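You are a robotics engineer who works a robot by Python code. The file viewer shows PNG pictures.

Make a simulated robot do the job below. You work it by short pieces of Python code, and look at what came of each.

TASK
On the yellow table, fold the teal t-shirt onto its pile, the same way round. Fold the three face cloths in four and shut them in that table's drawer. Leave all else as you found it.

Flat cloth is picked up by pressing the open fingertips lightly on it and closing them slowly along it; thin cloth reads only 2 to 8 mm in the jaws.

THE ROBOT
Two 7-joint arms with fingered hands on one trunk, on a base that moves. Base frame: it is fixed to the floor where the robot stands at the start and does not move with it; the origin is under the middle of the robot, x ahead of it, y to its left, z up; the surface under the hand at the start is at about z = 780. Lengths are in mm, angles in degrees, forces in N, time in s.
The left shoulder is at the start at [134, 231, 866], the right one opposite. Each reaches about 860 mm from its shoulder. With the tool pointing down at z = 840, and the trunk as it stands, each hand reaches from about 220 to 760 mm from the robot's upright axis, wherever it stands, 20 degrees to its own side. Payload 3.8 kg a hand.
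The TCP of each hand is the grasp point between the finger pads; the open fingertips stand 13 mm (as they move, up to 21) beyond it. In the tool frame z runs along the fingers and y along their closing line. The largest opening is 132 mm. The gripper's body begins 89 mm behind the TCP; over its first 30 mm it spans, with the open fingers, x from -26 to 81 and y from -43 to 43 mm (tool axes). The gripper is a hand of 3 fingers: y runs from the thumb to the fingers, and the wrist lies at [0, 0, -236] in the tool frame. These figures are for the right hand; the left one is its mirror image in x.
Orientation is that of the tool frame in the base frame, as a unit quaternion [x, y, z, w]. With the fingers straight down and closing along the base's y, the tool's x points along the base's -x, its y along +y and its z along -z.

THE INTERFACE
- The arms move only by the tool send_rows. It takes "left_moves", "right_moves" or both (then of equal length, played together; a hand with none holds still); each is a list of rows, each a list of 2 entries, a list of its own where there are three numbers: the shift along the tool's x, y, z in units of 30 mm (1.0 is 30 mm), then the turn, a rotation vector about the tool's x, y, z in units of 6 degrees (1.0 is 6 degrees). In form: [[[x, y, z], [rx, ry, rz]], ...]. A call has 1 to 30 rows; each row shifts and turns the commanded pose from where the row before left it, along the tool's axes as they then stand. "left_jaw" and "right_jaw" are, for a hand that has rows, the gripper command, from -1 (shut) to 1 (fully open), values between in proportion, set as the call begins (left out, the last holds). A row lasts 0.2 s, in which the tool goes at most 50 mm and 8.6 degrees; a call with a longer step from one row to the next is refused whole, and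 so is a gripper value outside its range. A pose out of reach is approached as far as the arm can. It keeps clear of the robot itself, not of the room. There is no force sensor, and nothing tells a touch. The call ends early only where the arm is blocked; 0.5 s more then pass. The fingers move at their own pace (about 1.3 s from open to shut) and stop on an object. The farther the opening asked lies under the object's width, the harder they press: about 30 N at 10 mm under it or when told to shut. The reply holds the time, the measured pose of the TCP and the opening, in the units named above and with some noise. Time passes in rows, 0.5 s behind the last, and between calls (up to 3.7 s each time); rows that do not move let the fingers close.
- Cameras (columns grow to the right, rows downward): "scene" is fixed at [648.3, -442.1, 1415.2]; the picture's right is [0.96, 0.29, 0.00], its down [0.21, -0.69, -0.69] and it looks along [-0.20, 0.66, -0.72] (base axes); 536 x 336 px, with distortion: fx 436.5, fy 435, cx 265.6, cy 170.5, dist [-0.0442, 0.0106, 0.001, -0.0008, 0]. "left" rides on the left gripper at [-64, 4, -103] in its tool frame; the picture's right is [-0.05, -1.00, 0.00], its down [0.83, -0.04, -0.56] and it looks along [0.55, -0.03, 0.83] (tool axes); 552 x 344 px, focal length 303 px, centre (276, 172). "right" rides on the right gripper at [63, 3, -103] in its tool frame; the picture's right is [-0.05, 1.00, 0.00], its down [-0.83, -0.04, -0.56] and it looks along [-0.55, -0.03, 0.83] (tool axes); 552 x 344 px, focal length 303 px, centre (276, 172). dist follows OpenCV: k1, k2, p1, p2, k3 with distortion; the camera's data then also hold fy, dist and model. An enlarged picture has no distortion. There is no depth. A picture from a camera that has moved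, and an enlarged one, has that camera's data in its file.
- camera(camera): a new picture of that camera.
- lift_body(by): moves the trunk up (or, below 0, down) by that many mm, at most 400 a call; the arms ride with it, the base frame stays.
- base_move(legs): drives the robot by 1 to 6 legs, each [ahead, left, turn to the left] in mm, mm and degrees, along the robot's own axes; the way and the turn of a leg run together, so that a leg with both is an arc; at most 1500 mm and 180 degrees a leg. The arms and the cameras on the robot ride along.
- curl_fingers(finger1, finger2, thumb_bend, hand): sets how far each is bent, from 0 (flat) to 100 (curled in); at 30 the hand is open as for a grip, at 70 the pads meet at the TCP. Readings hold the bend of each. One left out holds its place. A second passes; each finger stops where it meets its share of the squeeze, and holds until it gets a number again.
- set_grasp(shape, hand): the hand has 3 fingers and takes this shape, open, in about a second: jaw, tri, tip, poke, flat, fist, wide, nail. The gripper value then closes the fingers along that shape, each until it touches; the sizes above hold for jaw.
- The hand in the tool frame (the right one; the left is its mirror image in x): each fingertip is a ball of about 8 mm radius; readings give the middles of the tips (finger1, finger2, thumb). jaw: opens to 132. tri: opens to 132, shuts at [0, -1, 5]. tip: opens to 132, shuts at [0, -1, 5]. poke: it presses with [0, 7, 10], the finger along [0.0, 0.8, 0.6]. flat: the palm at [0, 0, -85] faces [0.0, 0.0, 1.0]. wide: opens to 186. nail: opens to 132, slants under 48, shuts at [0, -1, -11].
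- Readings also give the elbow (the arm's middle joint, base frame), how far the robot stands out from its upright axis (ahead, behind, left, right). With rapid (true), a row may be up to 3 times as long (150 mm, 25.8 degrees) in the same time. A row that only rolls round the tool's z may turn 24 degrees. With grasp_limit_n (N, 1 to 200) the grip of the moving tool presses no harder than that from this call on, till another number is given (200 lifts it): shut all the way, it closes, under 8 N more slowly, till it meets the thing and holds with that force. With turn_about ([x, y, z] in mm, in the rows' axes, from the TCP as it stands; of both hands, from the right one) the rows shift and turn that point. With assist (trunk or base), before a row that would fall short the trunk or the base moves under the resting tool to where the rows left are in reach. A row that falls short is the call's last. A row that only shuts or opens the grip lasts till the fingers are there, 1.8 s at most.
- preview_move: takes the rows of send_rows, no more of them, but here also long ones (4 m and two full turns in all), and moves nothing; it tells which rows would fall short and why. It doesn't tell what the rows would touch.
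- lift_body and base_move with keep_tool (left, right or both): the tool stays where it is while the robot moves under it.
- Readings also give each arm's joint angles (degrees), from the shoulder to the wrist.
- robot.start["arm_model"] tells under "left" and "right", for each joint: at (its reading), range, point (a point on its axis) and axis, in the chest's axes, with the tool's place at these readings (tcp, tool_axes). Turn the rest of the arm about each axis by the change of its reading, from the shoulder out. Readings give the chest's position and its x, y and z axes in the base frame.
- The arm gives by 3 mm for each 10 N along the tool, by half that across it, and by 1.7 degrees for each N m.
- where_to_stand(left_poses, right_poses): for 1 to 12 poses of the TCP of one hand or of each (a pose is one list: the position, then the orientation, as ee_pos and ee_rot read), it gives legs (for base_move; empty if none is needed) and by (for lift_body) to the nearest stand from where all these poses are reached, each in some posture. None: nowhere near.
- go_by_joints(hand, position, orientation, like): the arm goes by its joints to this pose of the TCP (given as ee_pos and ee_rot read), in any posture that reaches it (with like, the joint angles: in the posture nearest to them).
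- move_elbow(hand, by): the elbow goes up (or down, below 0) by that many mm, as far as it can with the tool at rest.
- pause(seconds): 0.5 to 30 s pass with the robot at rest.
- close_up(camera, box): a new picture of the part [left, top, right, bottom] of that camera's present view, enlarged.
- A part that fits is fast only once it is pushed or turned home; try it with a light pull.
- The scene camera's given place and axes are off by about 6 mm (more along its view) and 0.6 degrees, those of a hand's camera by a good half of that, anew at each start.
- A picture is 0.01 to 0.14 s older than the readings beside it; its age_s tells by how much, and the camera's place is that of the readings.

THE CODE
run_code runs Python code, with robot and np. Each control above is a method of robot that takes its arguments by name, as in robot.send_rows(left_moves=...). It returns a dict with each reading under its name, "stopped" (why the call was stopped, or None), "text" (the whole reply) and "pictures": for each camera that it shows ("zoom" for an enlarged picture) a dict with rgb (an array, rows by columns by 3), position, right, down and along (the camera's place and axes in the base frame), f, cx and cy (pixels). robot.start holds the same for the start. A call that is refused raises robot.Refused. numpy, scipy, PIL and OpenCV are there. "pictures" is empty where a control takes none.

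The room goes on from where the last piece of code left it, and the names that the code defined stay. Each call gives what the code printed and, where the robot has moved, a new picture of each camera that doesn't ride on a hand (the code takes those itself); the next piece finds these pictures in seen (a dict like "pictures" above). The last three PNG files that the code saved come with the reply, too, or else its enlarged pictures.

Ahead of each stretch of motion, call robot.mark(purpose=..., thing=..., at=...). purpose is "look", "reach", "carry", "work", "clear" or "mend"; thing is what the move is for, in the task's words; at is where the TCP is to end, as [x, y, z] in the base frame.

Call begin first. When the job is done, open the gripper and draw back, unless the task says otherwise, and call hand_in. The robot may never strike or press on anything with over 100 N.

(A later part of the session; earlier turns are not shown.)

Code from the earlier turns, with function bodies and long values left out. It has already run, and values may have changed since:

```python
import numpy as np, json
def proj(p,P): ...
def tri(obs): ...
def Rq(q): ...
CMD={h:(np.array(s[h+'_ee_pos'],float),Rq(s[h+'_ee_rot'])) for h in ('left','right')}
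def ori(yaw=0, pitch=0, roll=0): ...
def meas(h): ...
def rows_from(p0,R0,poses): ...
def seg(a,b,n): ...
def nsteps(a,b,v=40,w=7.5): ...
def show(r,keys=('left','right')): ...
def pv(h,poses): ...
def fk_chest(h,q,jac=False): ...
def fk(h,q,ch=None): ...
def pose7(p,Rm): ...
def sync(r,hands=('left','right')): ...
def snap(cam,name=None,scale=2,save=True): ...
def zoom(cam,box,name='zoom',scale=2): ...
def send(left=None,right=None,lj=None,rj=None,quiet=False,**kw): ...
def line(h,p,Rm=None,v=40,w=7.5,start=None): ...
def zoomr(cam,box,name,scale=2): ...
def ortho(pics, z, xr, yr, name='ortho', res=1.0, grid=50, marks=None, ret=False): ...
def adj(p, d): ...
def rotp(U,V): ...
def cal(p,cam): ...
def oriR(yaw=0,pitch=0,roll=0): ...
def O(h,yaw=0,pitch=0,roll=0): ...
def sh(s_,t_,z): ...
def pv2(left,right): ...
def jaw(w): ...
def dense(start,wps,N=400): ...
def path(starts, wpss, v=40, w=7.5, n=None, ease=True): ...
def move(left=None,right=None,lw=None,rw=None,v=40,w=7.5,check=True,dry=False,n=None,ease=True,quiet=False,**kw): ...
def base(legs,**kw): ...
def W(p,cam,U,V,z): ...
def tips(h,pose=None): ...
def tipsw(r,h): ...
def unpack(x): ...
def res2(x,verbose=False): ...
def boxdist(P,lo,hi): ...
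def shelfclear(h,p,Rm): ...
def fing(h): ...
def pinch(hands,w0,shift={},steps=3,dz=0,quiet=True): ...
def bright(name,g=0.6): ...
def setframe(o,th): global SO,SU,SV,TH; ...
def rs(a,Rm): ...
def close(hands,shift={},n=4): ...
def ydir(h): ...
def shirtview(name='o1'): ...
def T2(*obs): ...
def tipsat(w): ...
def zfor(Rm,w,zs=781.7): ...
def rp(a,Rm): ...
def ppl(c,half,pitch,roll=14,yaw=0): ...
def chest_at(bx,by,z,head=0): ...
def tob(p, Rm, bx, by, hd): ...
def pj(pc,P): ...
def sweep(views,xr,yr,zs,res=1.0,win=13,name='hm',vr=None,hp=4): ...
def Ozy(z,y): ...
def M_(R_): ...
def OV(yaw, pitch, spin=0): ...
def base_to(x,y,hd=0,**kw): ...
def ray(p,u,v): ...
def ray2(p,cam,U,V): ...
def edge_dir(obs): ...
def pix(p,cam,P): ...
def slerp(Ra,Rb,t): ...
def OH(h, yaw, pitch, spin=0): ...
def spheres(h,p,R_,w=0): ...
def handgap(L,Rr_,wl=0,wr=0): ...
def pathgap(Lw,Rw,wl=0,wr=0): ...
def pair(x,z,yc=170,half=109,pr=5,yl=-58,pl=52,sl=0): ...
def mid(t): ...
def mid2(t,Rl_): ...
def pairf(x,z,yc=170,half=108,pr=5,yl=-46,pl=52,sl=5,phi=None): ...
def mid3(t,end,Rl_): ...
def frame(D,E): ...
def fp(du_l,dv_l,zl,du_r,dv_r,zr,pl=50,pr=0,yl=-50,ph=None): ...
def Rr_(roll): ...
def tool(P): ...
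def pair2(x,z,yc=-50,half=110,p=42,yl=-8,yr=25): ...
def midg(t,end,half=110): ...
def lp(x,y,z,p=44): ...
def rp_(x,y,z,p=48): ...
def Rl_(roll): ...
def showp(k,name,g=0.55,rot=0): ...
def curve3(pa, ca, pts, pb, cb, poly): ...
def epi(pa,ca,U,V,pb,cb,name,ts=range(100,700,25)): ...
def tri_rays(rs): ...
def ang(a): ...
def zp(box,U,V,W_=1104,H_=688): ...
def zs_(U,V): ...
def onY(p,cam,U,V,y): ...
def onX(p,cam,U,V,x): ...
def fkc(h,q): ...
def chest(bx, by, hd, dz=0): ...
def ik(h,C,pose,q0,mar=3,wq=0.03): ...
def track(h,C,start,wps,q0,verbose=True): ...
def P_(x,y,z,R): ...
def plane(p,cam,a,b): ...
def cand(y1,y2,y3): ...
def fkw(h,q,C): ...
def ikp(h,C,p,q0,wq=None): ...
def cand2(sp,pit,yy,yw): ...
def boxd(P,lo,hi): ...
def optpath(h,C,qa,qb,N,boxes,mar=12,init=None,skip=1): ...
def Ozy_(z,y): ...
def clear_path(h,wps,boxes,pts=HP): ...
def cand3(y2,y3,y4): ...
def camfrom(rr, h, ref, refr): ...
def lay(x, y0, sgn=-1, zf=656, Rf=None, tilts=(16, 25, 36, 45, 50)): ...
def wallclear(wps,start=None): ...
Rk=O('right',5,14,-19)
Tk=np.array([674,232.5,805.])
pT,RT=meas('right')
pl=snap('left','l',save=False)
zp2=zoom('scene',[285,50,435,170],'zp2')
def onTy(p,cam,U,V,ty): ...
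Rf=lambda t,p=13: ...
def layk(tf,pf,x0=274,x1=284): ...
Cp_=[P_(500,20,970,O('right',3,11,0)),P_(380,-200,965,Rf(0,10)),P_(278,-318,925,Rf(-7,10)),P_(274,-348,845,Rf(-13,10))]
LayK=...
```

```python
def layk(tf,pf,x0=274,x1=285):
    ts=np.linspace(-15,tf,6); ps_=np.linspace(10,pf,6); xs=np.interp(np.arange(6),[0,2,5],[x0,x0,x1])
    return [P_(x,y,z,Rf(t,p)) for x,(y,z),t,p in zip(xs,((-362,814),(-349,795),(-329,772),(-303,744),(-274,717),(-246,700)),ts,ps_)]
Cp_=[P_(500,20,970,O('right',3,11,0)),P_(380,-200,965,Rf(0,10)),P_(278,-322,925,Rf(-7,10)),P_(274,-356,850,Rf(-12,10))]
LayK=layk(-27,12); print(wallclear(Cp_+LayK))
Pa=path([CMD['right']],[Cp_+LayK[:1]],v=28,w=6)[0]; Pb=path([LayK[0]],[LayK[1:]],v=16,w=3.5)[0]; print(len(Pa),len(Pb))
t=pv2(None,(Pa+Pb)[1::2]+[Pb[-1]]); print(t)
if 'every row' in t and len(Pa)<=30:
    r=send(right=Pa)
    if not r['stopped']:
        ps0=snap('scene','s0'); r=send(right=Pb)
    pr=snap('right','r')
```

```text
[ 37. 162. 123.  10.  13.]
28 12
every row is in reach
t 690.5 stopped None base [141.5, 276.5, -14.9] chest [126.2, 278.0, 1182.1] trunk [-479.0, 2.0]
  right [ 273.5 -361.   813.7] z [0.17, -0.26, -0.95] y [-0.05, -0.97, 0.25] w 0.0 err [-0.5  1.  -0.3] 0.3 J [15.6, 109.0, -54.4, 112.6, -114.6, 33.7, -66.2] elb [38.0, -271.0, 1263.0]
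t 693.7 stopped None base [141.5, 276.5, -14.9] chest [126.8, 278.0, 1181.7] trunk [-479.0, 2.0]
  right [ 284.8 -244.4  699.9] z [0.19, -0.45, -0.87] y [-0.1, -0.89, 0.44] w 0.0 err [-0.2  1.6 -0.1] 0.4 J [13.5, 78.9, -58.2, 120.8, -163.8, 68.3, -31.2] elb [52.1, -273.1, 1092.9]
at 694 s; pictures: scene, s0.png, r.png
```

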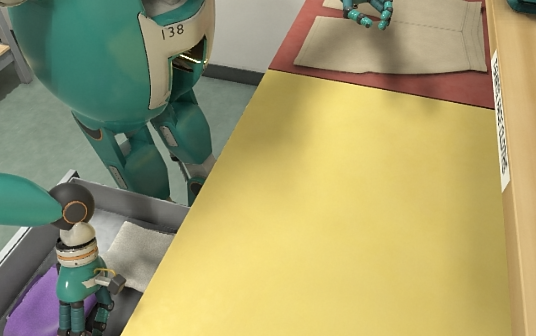

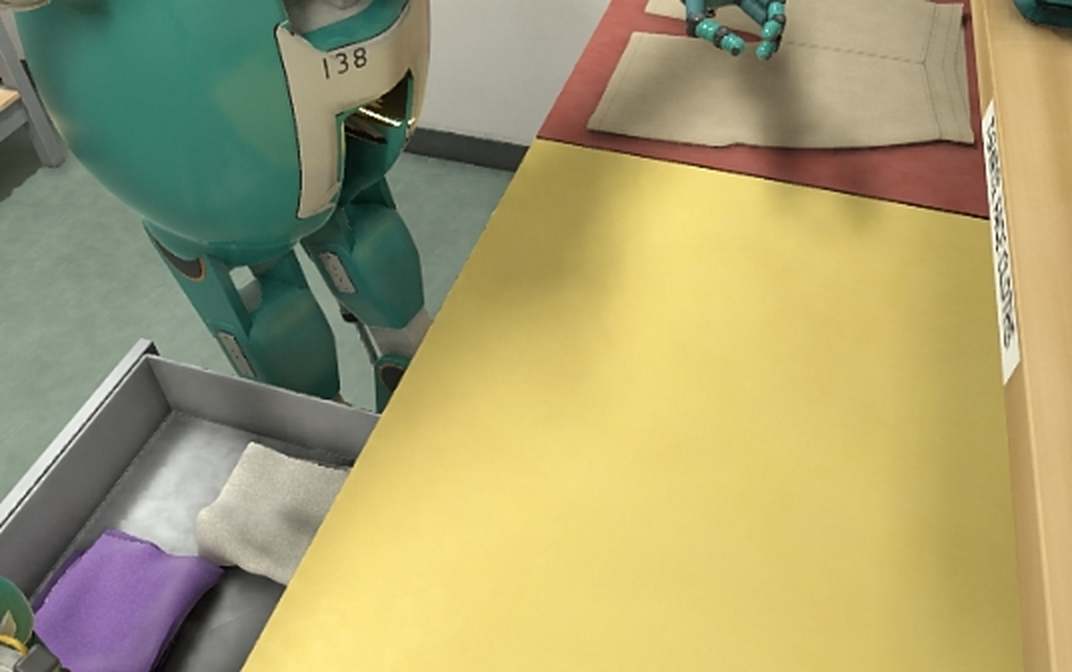

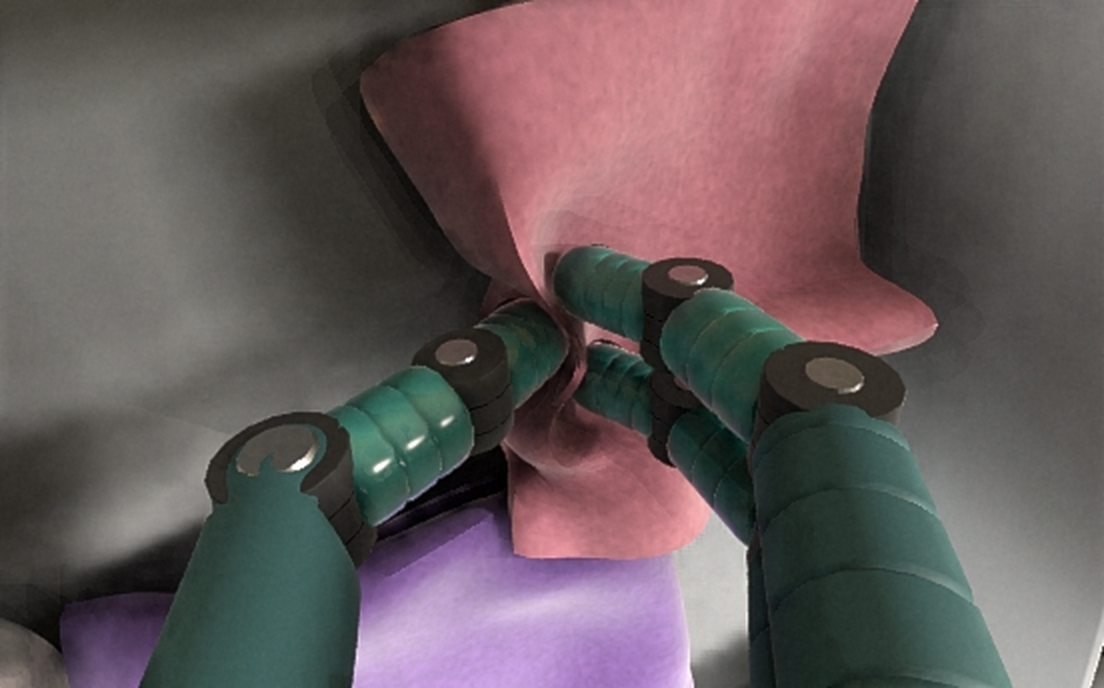

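```python
for U,V,z in [(915,3,678),(870,120,675),(860,258,675),(935,325,690),(935,325,705),(362,80,690),(530,3,695),(515,555,700),(705,520,700),(688,600,690),(1100,130,662),(1085,330,662)]: print((U,V),np.round(W(pr,'right',U,V,z)))
showp('r','r',0.6)
```

```text
(915, 3) [ 340. -386.  678.]
(870, 120) [ 310. -373.  675.]
(860, 258) [ 266. -371.  675.]
(935, 325) [ 240. -391.  690.]
(935, 325) [ 252. -367.  705.]
(362, 80) [ 339. -222.  690.]
(530, 3) [ 348. -255.  695.]
(515, 555) [ 235. -228.  700.]
(705, 520) [ 218. -283.  700.]
(688, 600) [ 181. -282.  690.]
(1100, 130) [ 281. -537.  662.]
(1085, 330) [ 178. -559.  662.]
at 694 s; pictures: r.png
```

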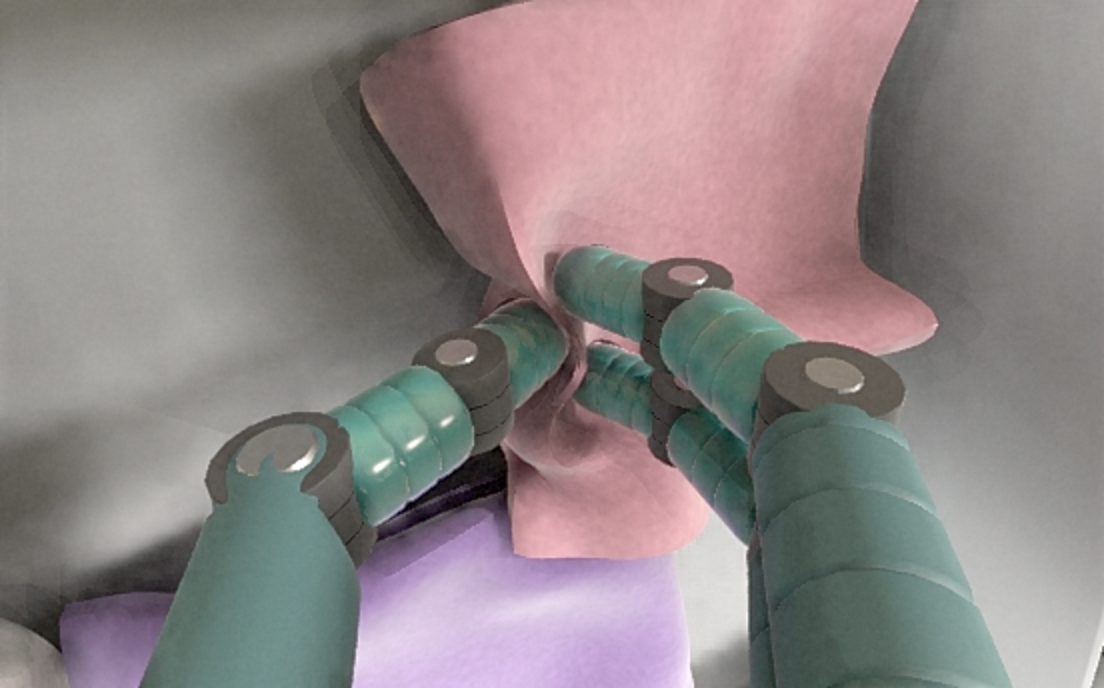

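```python
robot.mark(purpose='clear',thing='pink face cloth',at=[255,-260,850])
S0=P_(285,-243,702,Rf(-26,12))
Out=[P_(284,-232,710,Rf(-24,12)),P_(281,-222,735,Rf(-19,11)),P_(268,-232,790,Rf(-10,8)),P_(255,-275,850,Rf(0,8))]
print(wallclear([S0]+Out)); P=path([S0],[Out],v=18,w=4.5)[0]; t=pv2(None,[S0]+P); print(t)
if 'every row' in t:
    r=send(right=[S0]*3+P,rj=jaw(40))
    pr=snap('right','r'); ps=snap('scene','s'); showp('r','r',0.7)
```

```text
[114. 162. 124.  14.  18.]
every row is in reach
t 697.0 stopped None base [141.5, 276.5, -14.9] chest [126.8, 278.0, 1181.7] trunk [-479.0, 2.0]
  right [ 253.9 -272.9  849.6] z [0.14, 0.0, -0.99] y [-0.01, -1.0, -0.0] w 41.3 err [-1.1  2.1 -0.4] 0.4 J [17.0, 119.2, -55.5, 122.5, -83.8, 30.1, -87.3] elb [35.2, -251.0, 1316.0]
at 697 s; pictures: scene, s.png, r.png
```

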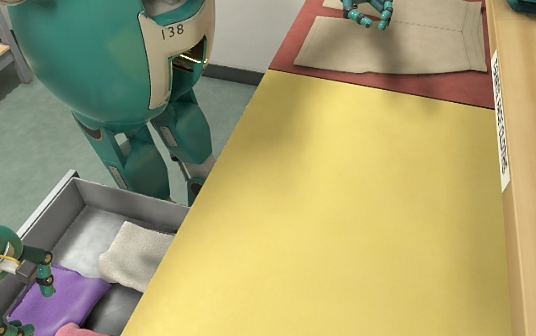

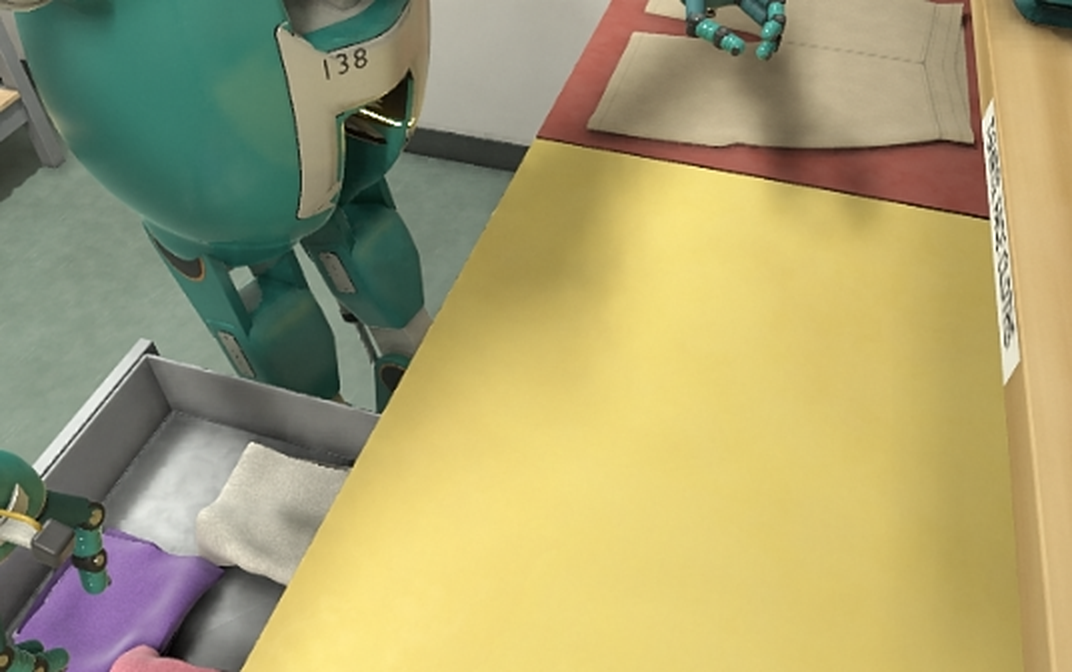

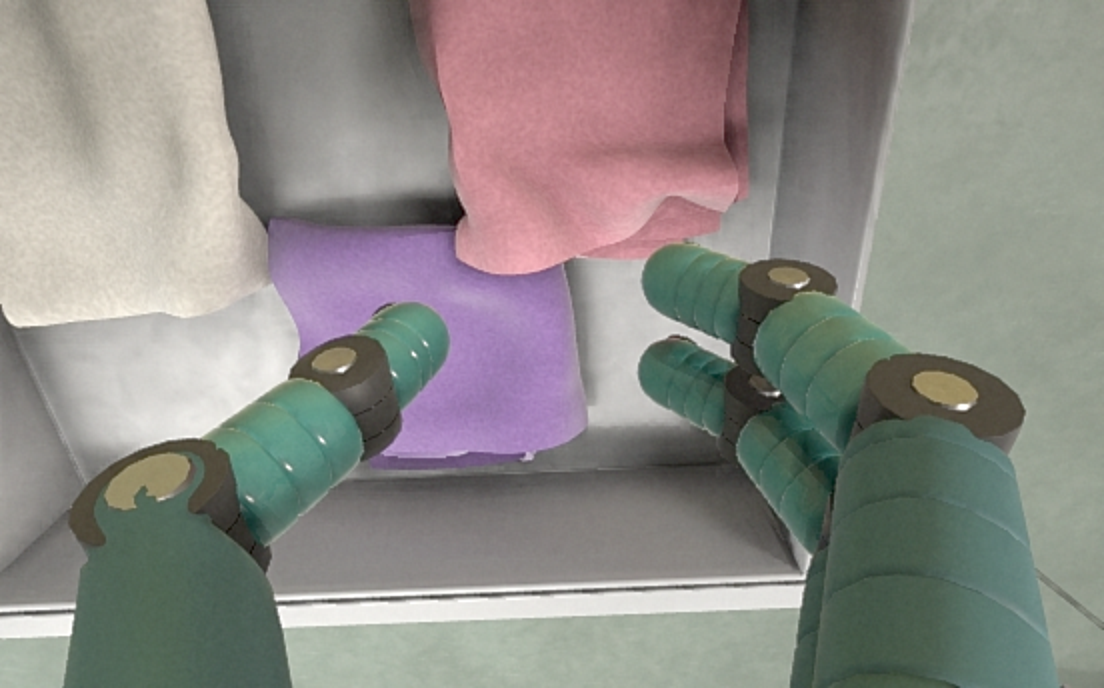

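```python
zr=zoom('right',[260,40,400,150],'zr'); bright('zr',0.7)
zs=zoom('scene',[0,255,130,336],'zs'); bright('zs',0.7)
for nm,U,V,z in [('top hump',738,192,690),('inner',747,197,672),('l1',720,228,668),('l2',690,245,663),('roll',457,240,705),('far end',740,3,678)]: print(nm,np.round(W(pr,'right',U,V,z)))
```

```text
top hump [ 248. -358.  690.]
inner [ 241. -368.  672.]
l1 [ 226. -357.  668.]
l2 [ 216. -344.  663.]
roll [ 236. -232.  705.]
far end [ 323. -356.  678.]
at 697 s; pictures: zr.png, zs.png
```

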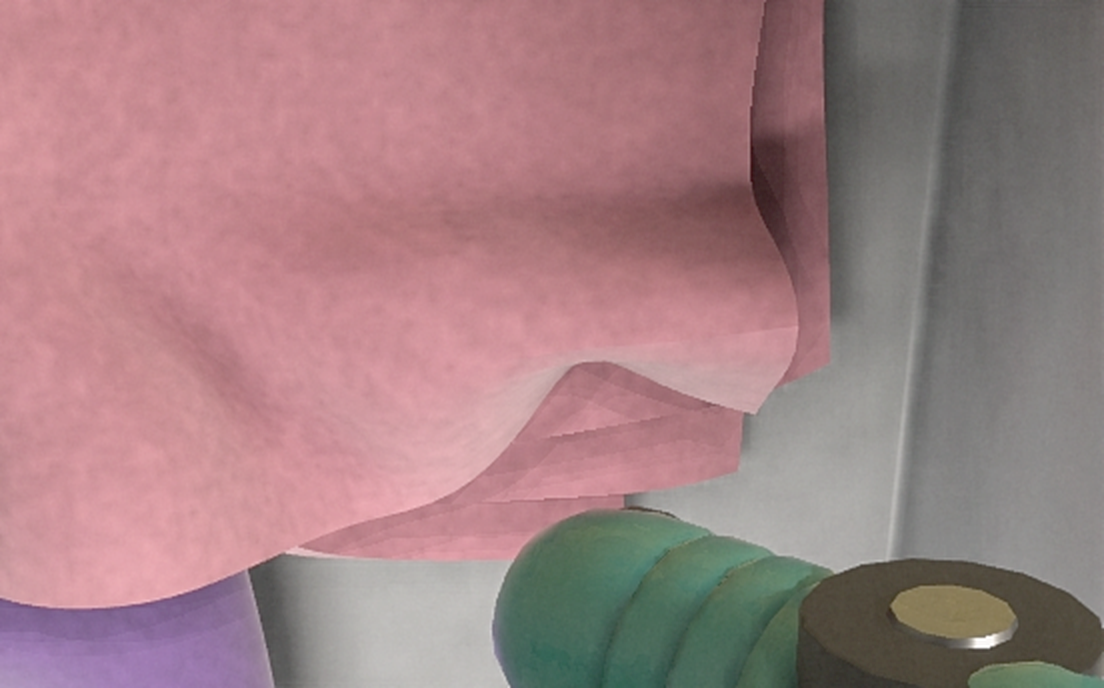

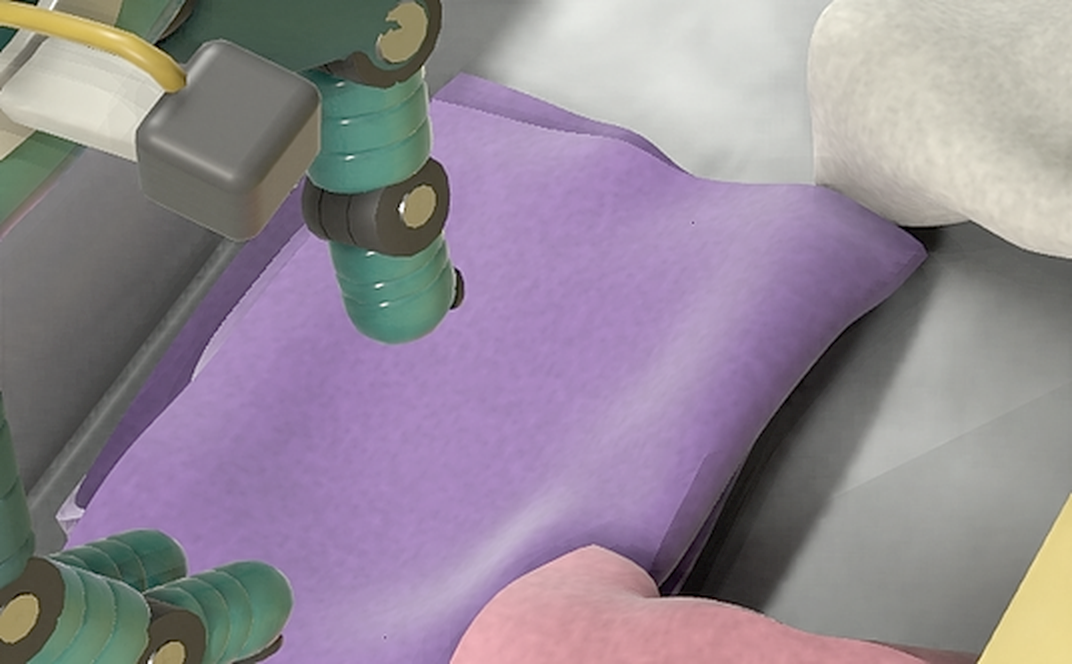

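```python
print([np.round(W(pr,'right',U,V,676)) for U,V in [(566,270),(578,340),(588,425)]],[np.round(W(pr,'right',U,V,690)) for U,V in [(555,447),(450,452),(270,222),(455,227)]])
Ru=O('right',3,5,14); Tu=np.array([176,-271,686.])
Pk=[P_(195,-278,790,O('right',2,6,8)),(Tu+[0,-4,35],Ru),(Tu,Ru)]
Lf=[(Tu+[-30,2,14],Ru),(Tu+[-32,20,70],O('right',2,5,9)),(Tu+[-25,50,170],O('right',0,5,5)),P_(280,-215,950,O('right',-3,5,3)),P_(500,-120,1000,O('right',-22,7,0)),P_(664,22,1075,O('right',-46,10,0))]
print(wallclear(Pk),wallclear(Lf,Pk[-1]))
move(right=Pk+Lf,v=45,dry=True)
```

```text
[array([ 210., -280.,  676.]), array([ 171., -284.,  676.]), array([ 118., -288.,  676.])] [array([ 114., -269.,  690.]), array([ 113., -211.,  690.]), array([ 245., -144.,  690.]), array([ 238., -229.,  690.])]
[ 50. 233.  32. 106.   5.] [ 55. 211.  26. 114.   6.]
PREVIEW 24 rows: every row is in reach
at 697 s; pictures: scene
```

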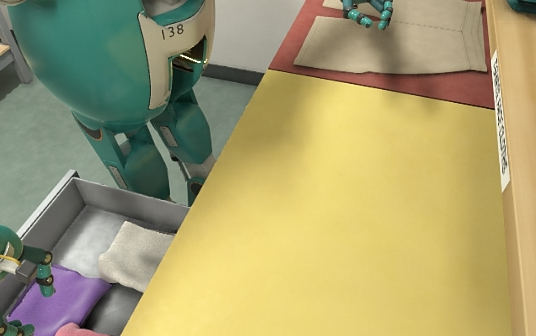

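```python
robot.mark(purpose='mend',thing='purple face cloth',at=[174,-268,685])
Ru=O('right',4,4,10); Tu=np.array([174,-269,686.])
r=move(right=[P_(192,-278,785,O('right',2,6,7)),(Tu+[0,-4,35],Ru),(Tu,Ru)],v=20,rw=44)
print(np.round(tips('right'),1)); pr=snap('right','r'); showp('r','r',0.7)
```

```text
t 699.7 stopped None base [141.5, 276.5, -14.9] chest [126.7, 278.0, 1181.7] trunk [-479.0, 2.0]
  right [ 173.5 -267.1  685.1] z [0.06, 0.18, -0.98] y [0.07, -0.98, -0.17] w 44.9 err [-0.5  1.9 -0.9] 0.5 J [12.5, 96.4, -68.7, 101.2, -73.4, 24.1, -116.0] elb [33.8, -282.0, 1188.0]
[[ 187.6 -294.8  676.4]
 [ 164.6 -296.2  674.3]
 [ 171.6 -235.4  686.9]]
at 700 s; pictures: scene, r.png
```

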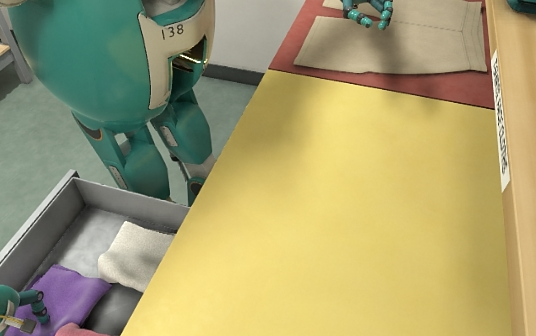

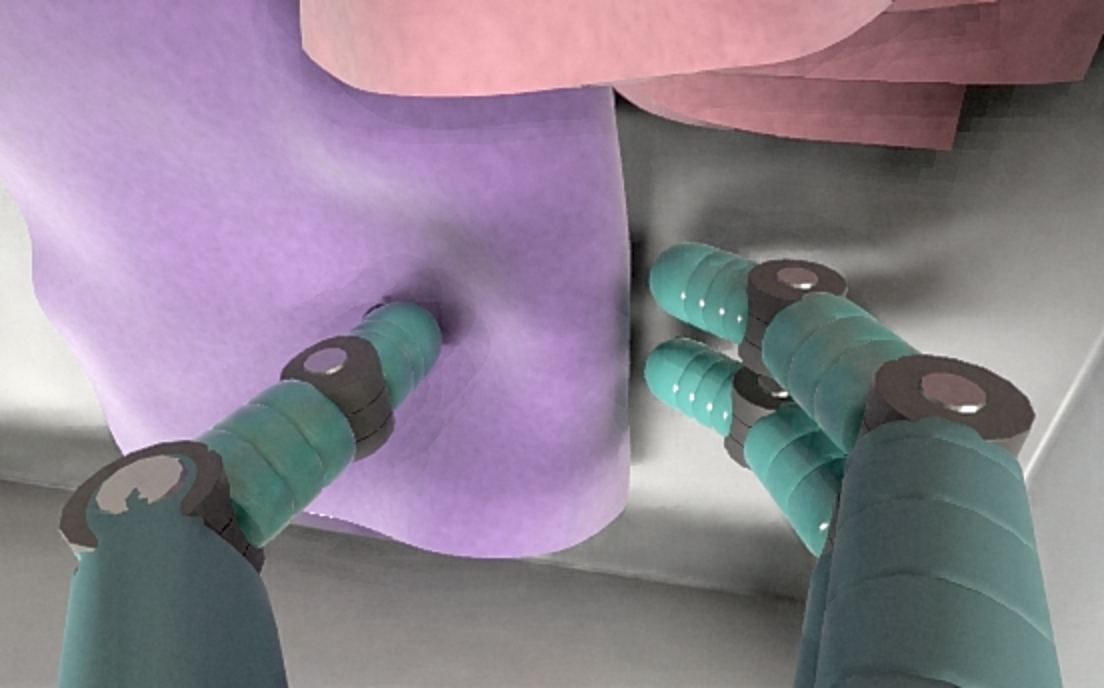

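```python
r=send(right=[(Tu+[0,1,-2.5],Ru)]*8,rj=-1); print(fing('right'))
Lf=[(Tu+[-14,2,3],Ru),(Tu+[-32,5,14],Ru),(Tu+[-34,22,70],O('right',2,5,8)),(Tu+[-25,45,160],O('right',0,5,5))]
r=move(right=Lf,v=15); print(fing('right'))
pr=snap('right','r'); showp('r','r',0.7); ps=snap('scene','s')
```

```text
t 701.8 stopped None base [141.5, 276.5, -14.9] chest [126.8, 278.0, 1181.7] trunk [-479.0, 2.0]
  right [ 173.4 -266.6  684.1] z [0.06, 0.18, -0.98] y [0.07, -0.98, -0.17] w 3.1 err [-0.6  1.4  0.6] 0.5 J [12.5, 96.3, -68.8, 101.2, -73.8, 24.0, -115.7] elb [33.8, -281.9, 1187.0]
([[12.2, 9.1, 5.7], [-12.3, 8.8, 7.3], [0.5, -16.7, 5.3]], [69.0, 69.0, 67.0])
t 705.0 stopped None base [141.5, 276.5, -14.9] chest [126.6, 278.1, 1181.9] trunk [-479.0, 2.0]
  right [ 148.1 -222.1  846.5] z [0.08, 0.09, -0.99] y [0.01, -1.0, -0.09] w 2.0 err [-0.9  1.9  0.5] 0.3 J [12.0, 129.7, -70.5, 133.4, -74.0, 14.2, -103.5] elb [32.0, -223.0, 1363.1]
([[11.8, 4.6, 5.7], [-11.5, 5.2, 6.2], [0.0, -16.0, 3.2]], [71.0, 71.0, 66.0])
at 706 s; pictures: scene, r.png, s.png
```

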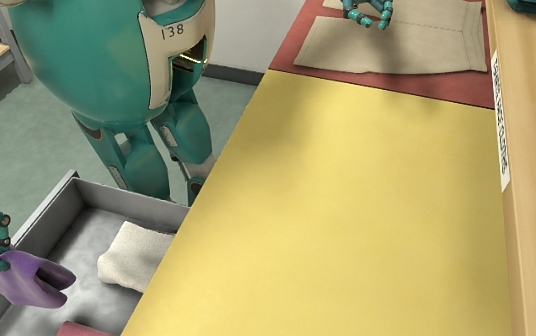

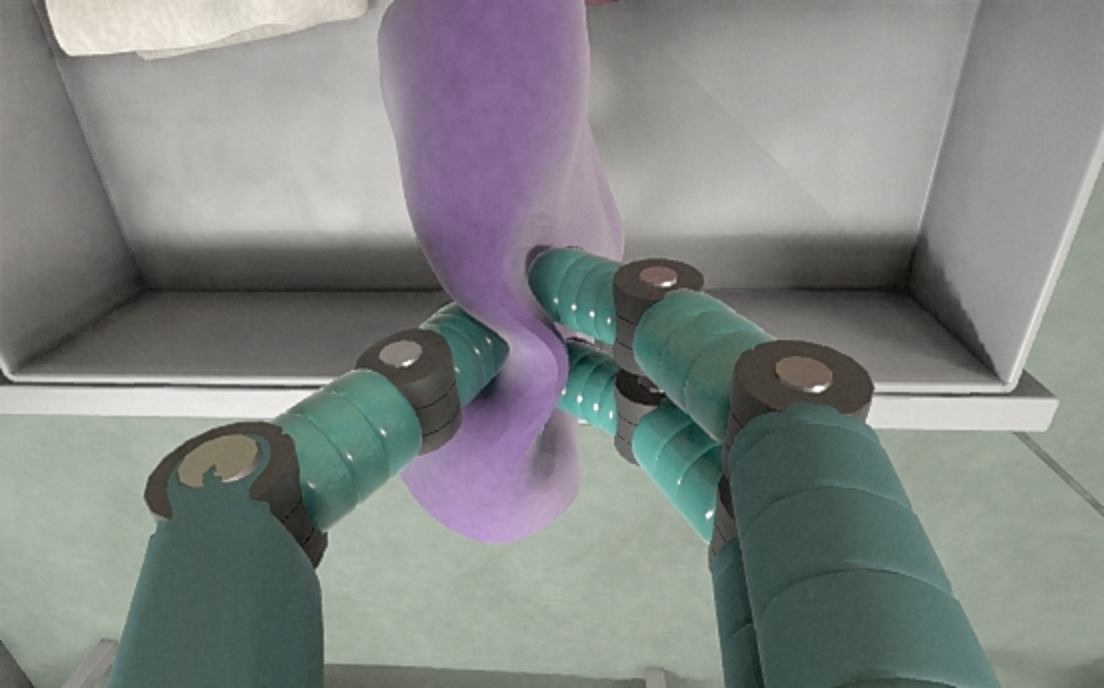

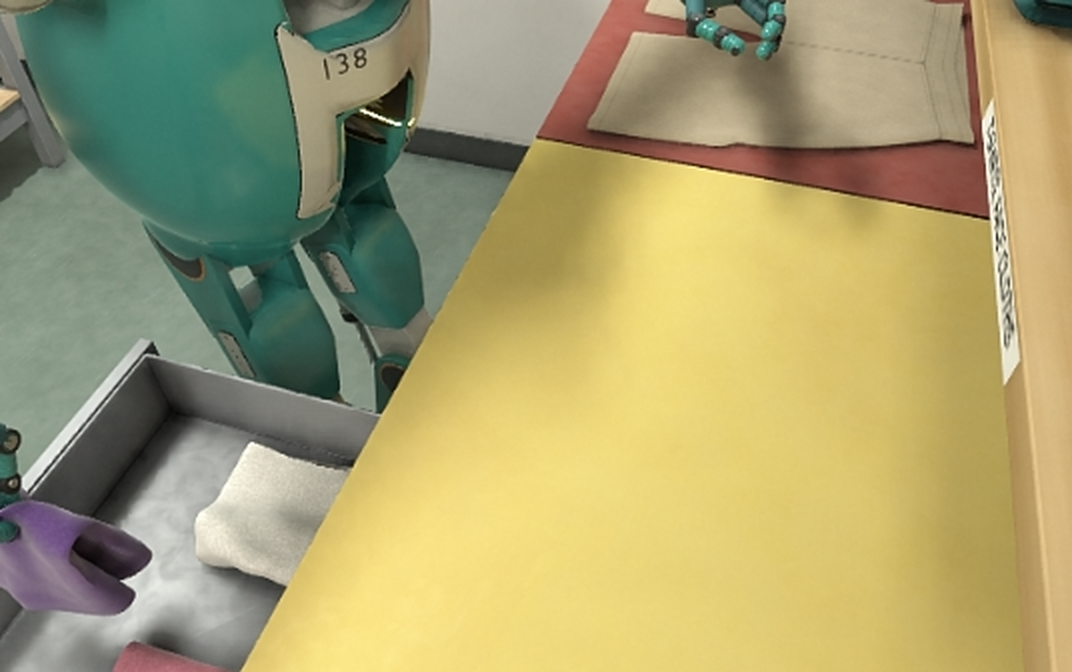

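```python
robot.mark(purpose='mend',thing='purple face cloth corner',at=[625,60,990])
Rr=O('right',-45,10,0); Rl=OH('left',-60,82,90)
Rw=[P_(270,-225,950,O('right',-3,5,5)),P_(500,-130,1000,O('right',-22,7,2)),P_(660,15,1075,Rr)]
Lw=[P_(608,420,967,Rl),P_(590,290,985,Rl),P_(566,160,1005,Rl)]
r=move(left=Lw,right=Rw,v=32,w=6,lw=30)
robot.pause(seconds=1)
pl=snap('left','l'); ps=snap('scene','s'); zl=zoom('left',[180,0,400,150],'zl'); bright('zl',0.65)
```

```text
t 711.1 stopped None base [141.5, 276.5, -14.9] chest [126.4, 278.0, 1182.0] trunk [-479.0, 2.0]
  left [ 566.   159.5 1004.8] z [0.5, -0.86, -0.14] y [0.86, 0.5, 0.01] w 30.0 err [ 0.  -0.5 -0.2] 0.4 J [16.6, 20.7, -25.3, 131.6, -154.5, 45.1, -88.0] elb [314.9, 577.8, 880.0]
  right [ 661.3   15.3 1075.2] z [0.12, -0.12, -0.98] y [-0.71, -0.7, -0.0] w 2.0 err [1.3 0.3 0.2] 0.4 J [98.2, 39.6, -63.2, 72.2, -97.1, 101.2, -7.7] elb [388.0, -116.0, 1241.9]
at 713 s; pictures: scene, l.png, s.png, zl.png
```

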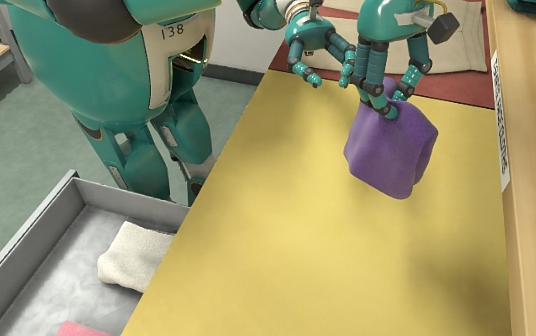

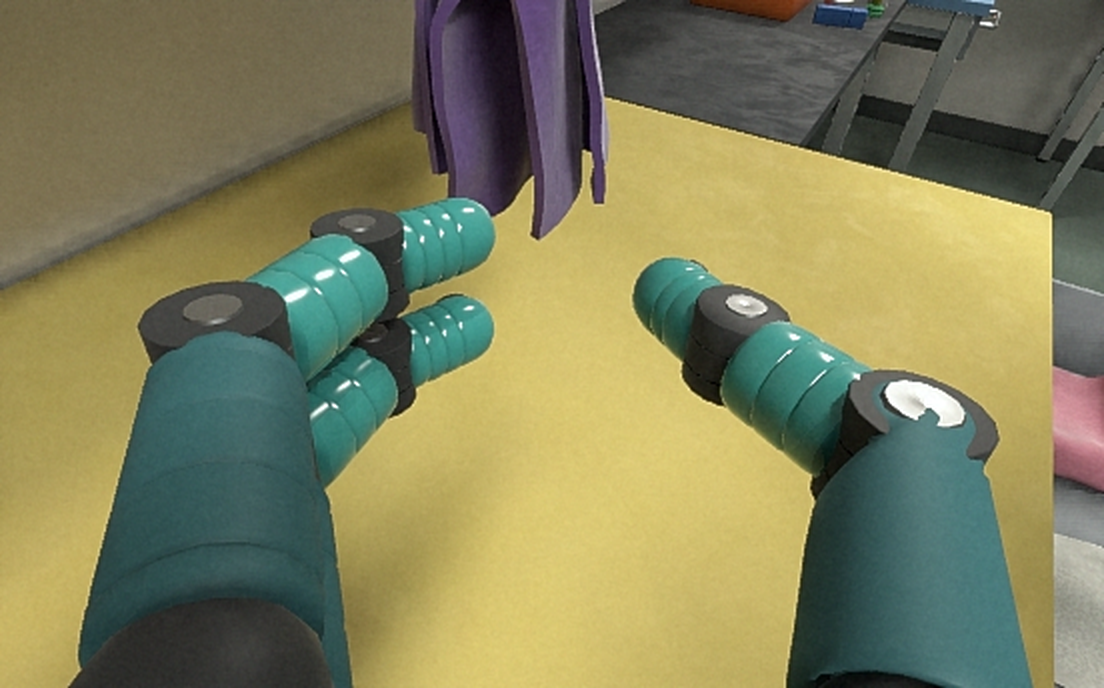

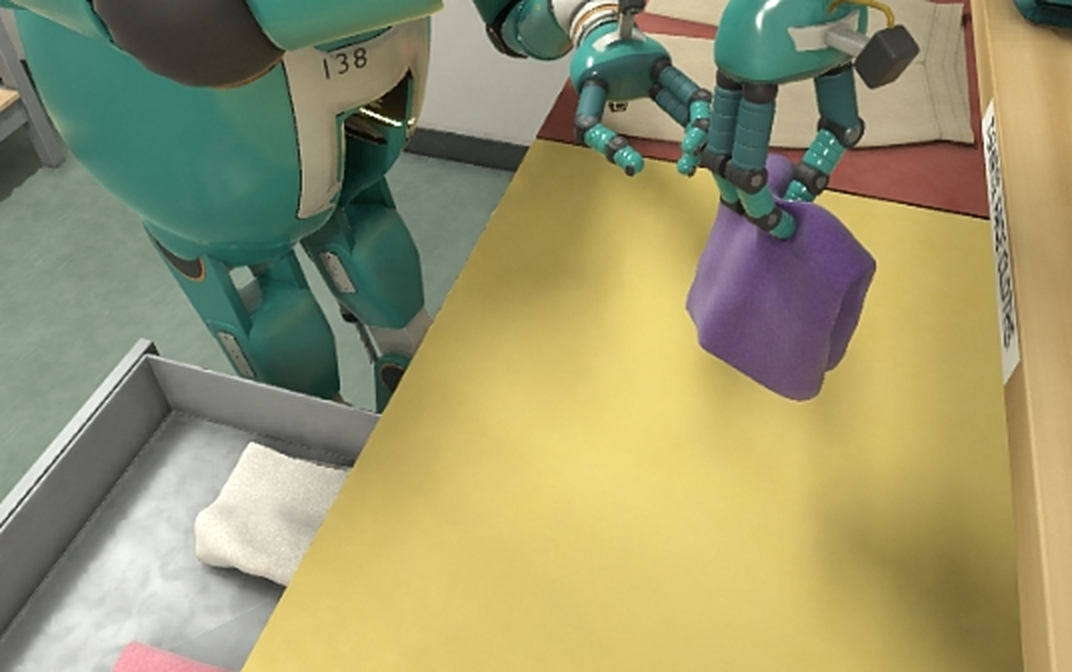

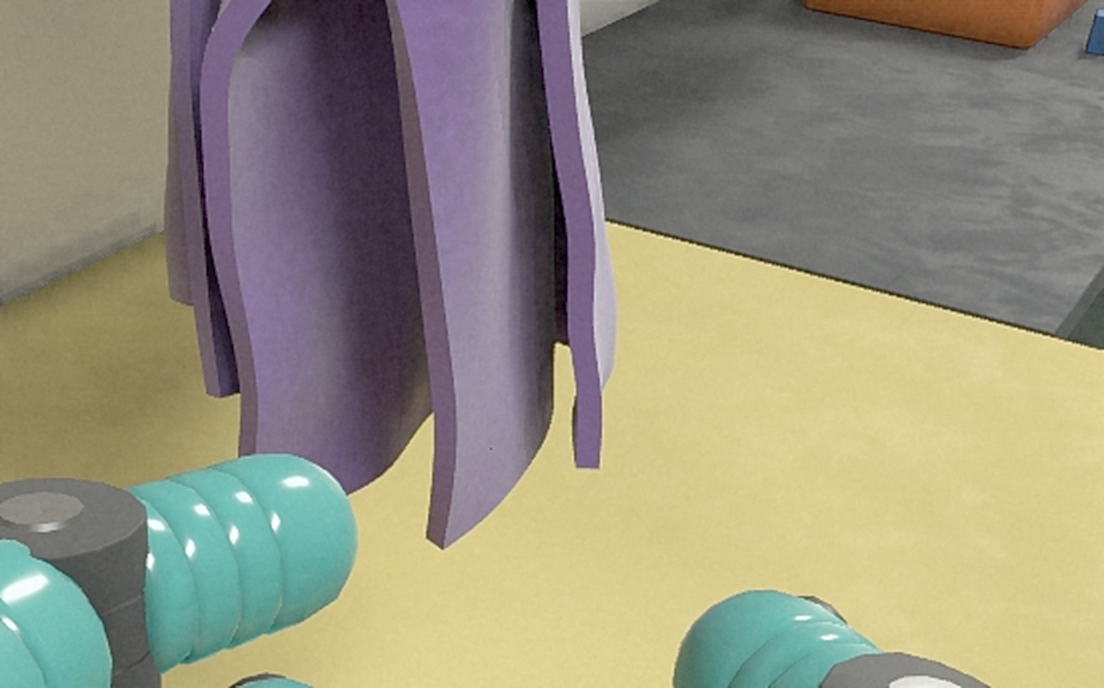

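```python
plA=snap('left','l',save=False); zlA=zl
robot.mark(purpose='look',thing='purple face cloth',at=[575,135,1050])
r=move(left=[P_(560,140,1058,OH('left',-53,88,90))],v=20,w=4)
pl=snap('left','l'); zl=zoom('left',[150,10,400,215],'zl'); bright('zl',0.65)
```

```text
t 714.3 stopped None base [141.5, 276.5, -14.9] chest [127.4, 278.1, 1181.1] trunk [-479.0, 2.0]
  left [ 560.1  139.6 1057.6] z [0.6, -0.8, -0.04] y [0.8, 0.6, 0.0] w 30.0 err [ 0.1 -0.4 -0.4] 0.2 J [11.6, -4.1, -21.3, 134.9, -163.7, 53.4, -103.3] elb [245.0, 459.2, 859.9]
at 715 s; pictures: scene, l.png, zl.png
```

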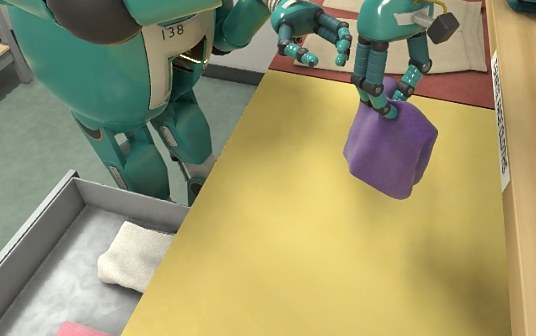

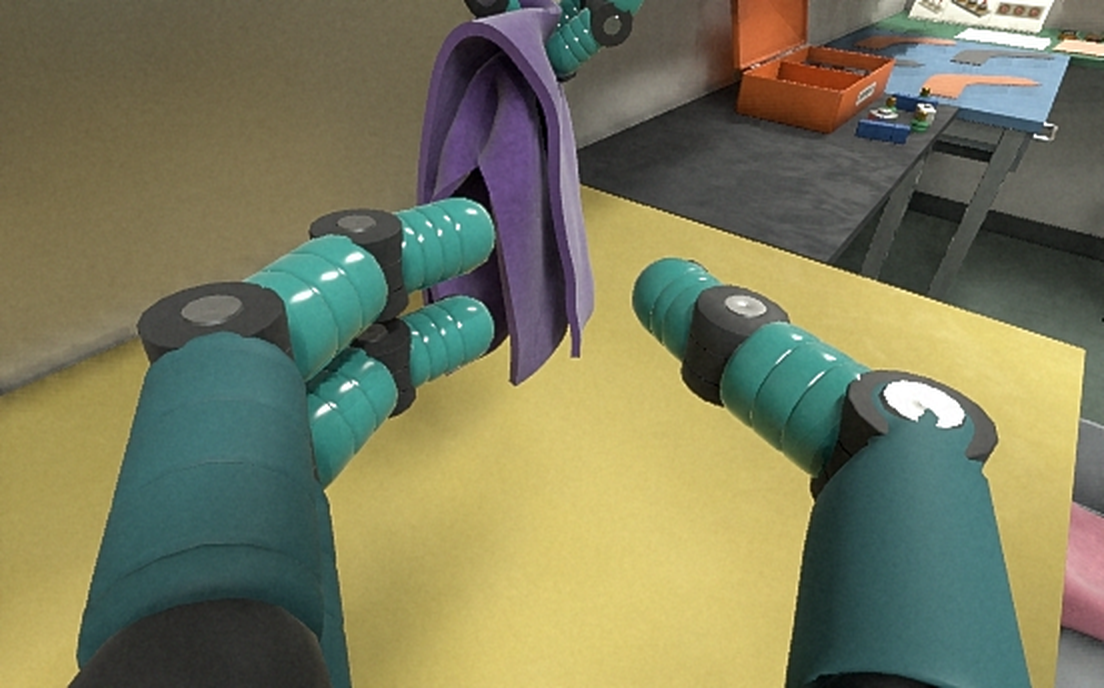

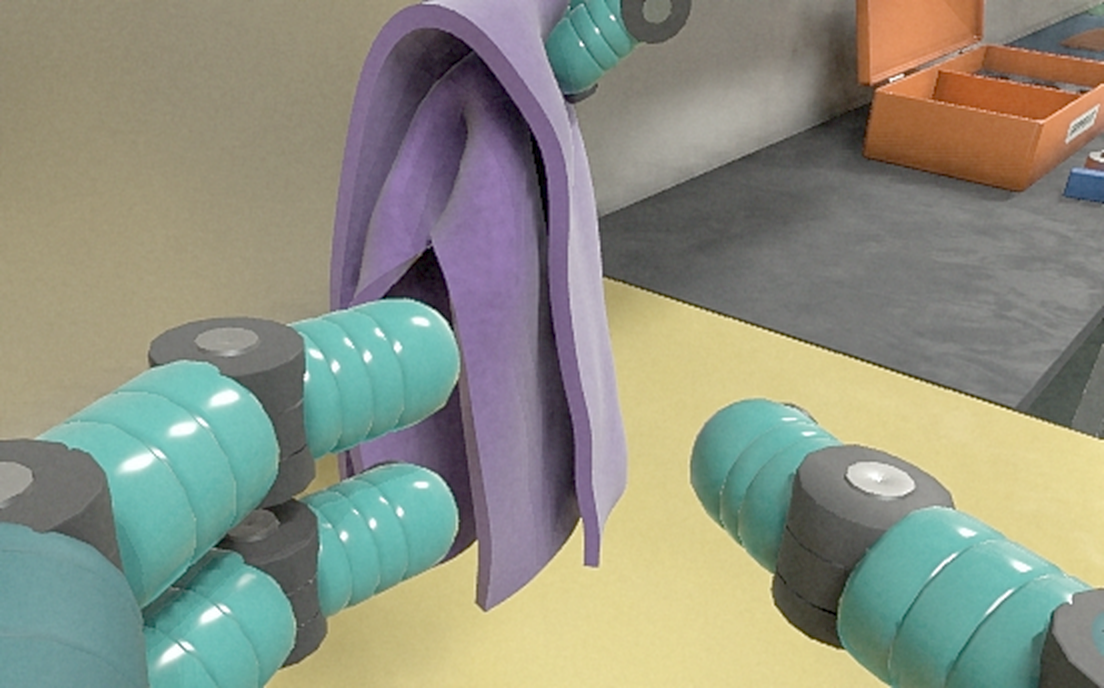

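```python
pT,RT=meas('right')
for nm,a,b in (('inner3',(538,238),(515,384)),('outer4',(598,203),(576,357))):
    P,e=T2((plA,'left',*a),(pl,'left',*b)); print(nm,np.round(P,1),np.round(e,1),np.round(RT.inv().apply(P-pT)))
print('outer4 w scene',T2((plA,'left',598,203),(ps,'scene',687,305)))
print('outer4 side',curve3(plA,'left',[(598,175),(596,140),(593,100),(588,50)],pl,'left',[(576,357),(575,320),(571,270),(562,215),(558,165)]))
print('outer4 lower',curve3(plA,'left',[(604,170),(608,140)],ps,'scene',[(687,305),(697,322),(699,343),(740,366),(790,398)]))
o,d=ray2(plA,'left',437,172)
for t in (215,230,245,260): P=o+d*t; print('outer1?',np.round(P),np.round(RT.inv().apply(P-pT)),pix(pl,'left',P))
```

```text
inner3 [626.   76.1 956.8] [1.8 1.8] [-87. -17. 104.]
outer4 [612.9  51.  964.4] [1. 1.] [-78.  10.  98.]
outer4 w scene (array([615.8,  40. , 957.1]), [1.2846582255867611, 1.28465822558673])
outer4 side [array([608.9,  60.2, 980.7]), array([613.1,  56.5, 991.8]), array([ 615.5,   56.7, 1005.7]), array([ 618.7,   57.7, 1021.8])]
outer4 lower [array([632.2,   5. , 953.7]), array([636.8,  -6.1, 963.2])]
outer1? [647. 105. 989.] [-88. -53.  72.] [428. 337.]
outer1? [656.  95. 982.] [-76. -52.  81.] [432. 332.]
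outer1? [665.  85. 975.] [-64. -51.  90.] [436. 326.]
outer1? [674.  75. 969.] [-52. -50.  99.] [439. 322.]
at 715 s; pictures: none, as the robot has not moved
```

```python
zs=zoom('scene',[40,210,190,336],'zs')
print('white',[np.round(W(ps,'scene',U,V,z)) for U,V,z in [(248,443,680),(196,520,695),(198,555,672),(232,568,670)]])
print('pink',[np.round(W(ps,'scene',U,V,z)) for U,V,z in [(131,644,690),(114,668,700),(218,668,690)]])
Rf=lambda t,p=7: O('right',0,p,t)
Cu=[P_(500,-130,1000,O('right',-22,8,2)),P_(310,-200,940,Rf(5)),P_(174,-170,845,Rf(13))]
LayU=[P_(171,y,z,Rf(t)) for y,z,t in ((-125,802,20),(-135,782,24),(-155,768,28),(-177,750,33),(-202,728,39),(-226,709,45),(-247,699,48))]
print(wallclear(Cu+LayU)); move(right=Cu+LayU,v=35,dry=True)
```

```text
white [array([194.,  -9., 680.]), array([ 201., -115.,  695.]), array([ 210., -138.,  672.]), array([ 248., -140.,  670.])]
pink [array([ 212., -240.,  690.]), array([ 216., -265.,  700.]), array([ 296., -236.,  690.])]
[ 16. 118.  18. 112.   4.]
PREVIEW 26 rows: every row is in reach
at 715 s; pictures: scene, zs.png
```

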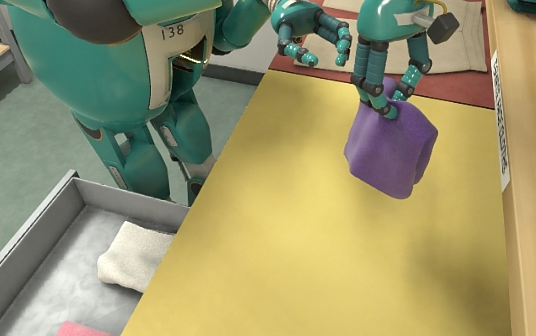

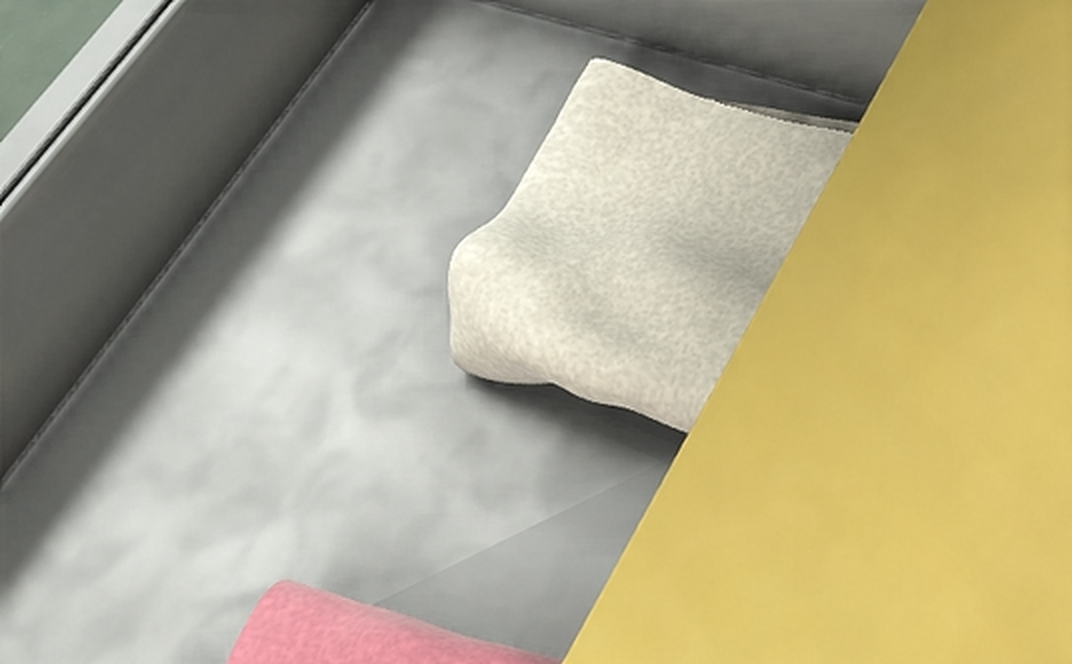

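```python
def layu(yaw,pf,x0,x1,tf=48,yf=-248):
    ys=np.array((-128,-138,-157,-179,-203,-227,-248.)); ys=-128+(ys+128)*(yf+128)/(-120)
    xs=np.interp(-ys,[138,-yf],[x0,x1]); ps_=np.linspace(6,pf,7); ts=np.array((20,24,28,33,39,45,48))*tf/48
    return [P_(x,y,z,O('right',yaw,p,t)) for x,y,z,t,p in zip(xs,ys,(802,782,768,750,728,709,699),ts,ps_)]
for a in ((-8,2,178,158),(-6,0,178,157),(-4,2,176,160),(-6,-2,178,154)):
    LayU=layu(*a); print(a,wallclear(LayU[1:],LayU[0]))
Cu=[P_(500,-130,1000,O('right',-22,8,2)),P_(310,-200,940,O('right',-9,7,5)),P_(182,-172,845,O('right',-6,6,13))]
LayU=layu(-6,0,178,157)
move(right=Cu+LayU,v=35,dry=True)
```

```text
(-8, 2, 178, 158) [ 16. 121.  -2. 125.   3.]
(-6, 0, 178, 157) [ 15. 121.   2. 121.   3.]
(-4, 2, 176, 160) [ 16. 121.   6. 119.   3.]
(-6, -2, 178, 154) [ 15. 121.   1. 121.   3.]
PREVIEW 25 rows: every row is in reach
at 715 s; pictures: scene
```

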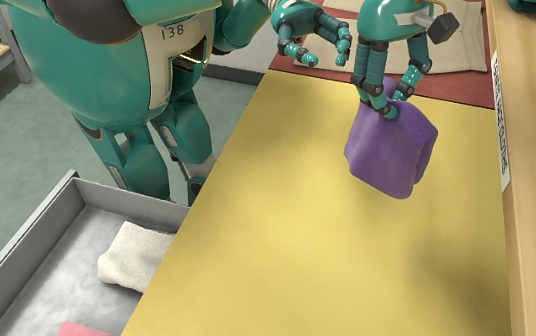

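```python
robot.mark(purpose='carry',thing='purple face cloth',at=[159,-248,699])
LayU=layu(-4,1,177,159)
Cu=[P_(500,-130,1000,O('right',-22,8,2)),P_(310,-200,940,O('right',-9,7,5)),P_(181,-172,845,O('right',-4,6,13)),LayU[0]]
Rl=OH('left',-60,82,90)
Lw=[P_(580,270,1020,OH('left',-57,85,90)),P_(600,390,990,Rl),P_(608,440,985,Rl),P_(608,442,985,Rl)]
r=move(left=Lw,right=Cu,v=31,w=6)
ps0=snap('scene','s0')
r=send(right=path([LayU[0]],[LayU[1:]],v=16,w=3.5)[0])
pr=snap('right','r'); zs=zoom('scene',[0,235,135,336],'zs'); bright('zs',0.65)
```

```text
t 720.5 stopped None base [141.5, 276.5, -14.9] chest [127.0, 278.1, 1181.4] trunk [-479.0, 2.0]
  left [607.5 441.7 985.3] z [0.5, -0.86, -0.14] y [0.86, 0.5, 0.0] w 30.0 err [-0.5 -0.3  0.3] 0.2 J [-8.5, 38.9, 18.3, 121.9, -76.6, 47.7, -144.1] elb [213.0, 723.9, 937.9]
  right [ 176.5 -126.8  801.8] z [0.12, 0.34, -0.93] y [-0.03, -0.94, -0.34] w 2.0 err [-0.5  1.2 -0.2] 0.3 J [35.4, 115.1, -91.5, 134.7, -80.5, 18.3, -93.8] elb [21.9, -259.8, 1288.0]
t 723.9 stopped None base [141.5, 276.5, -14.9] chest [127.0, 278.2, 1181.4] trunk [-479.0, 2.0]
  right [ 158.5 -245.7  698.8] z [0.07, 0.74, -0.67] y [-0.03, -0.67, -0.75] w 2.0 err [-0.5  2.3 -0.2] 0.3 J [27.4, 81.6, -90.8, 61.6, -13.5, 71.2, -164.6] elb [78.0, -279.9, 1111.1]
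at 724 s; pictures: scene, s0.png, r.png, zs.png
```

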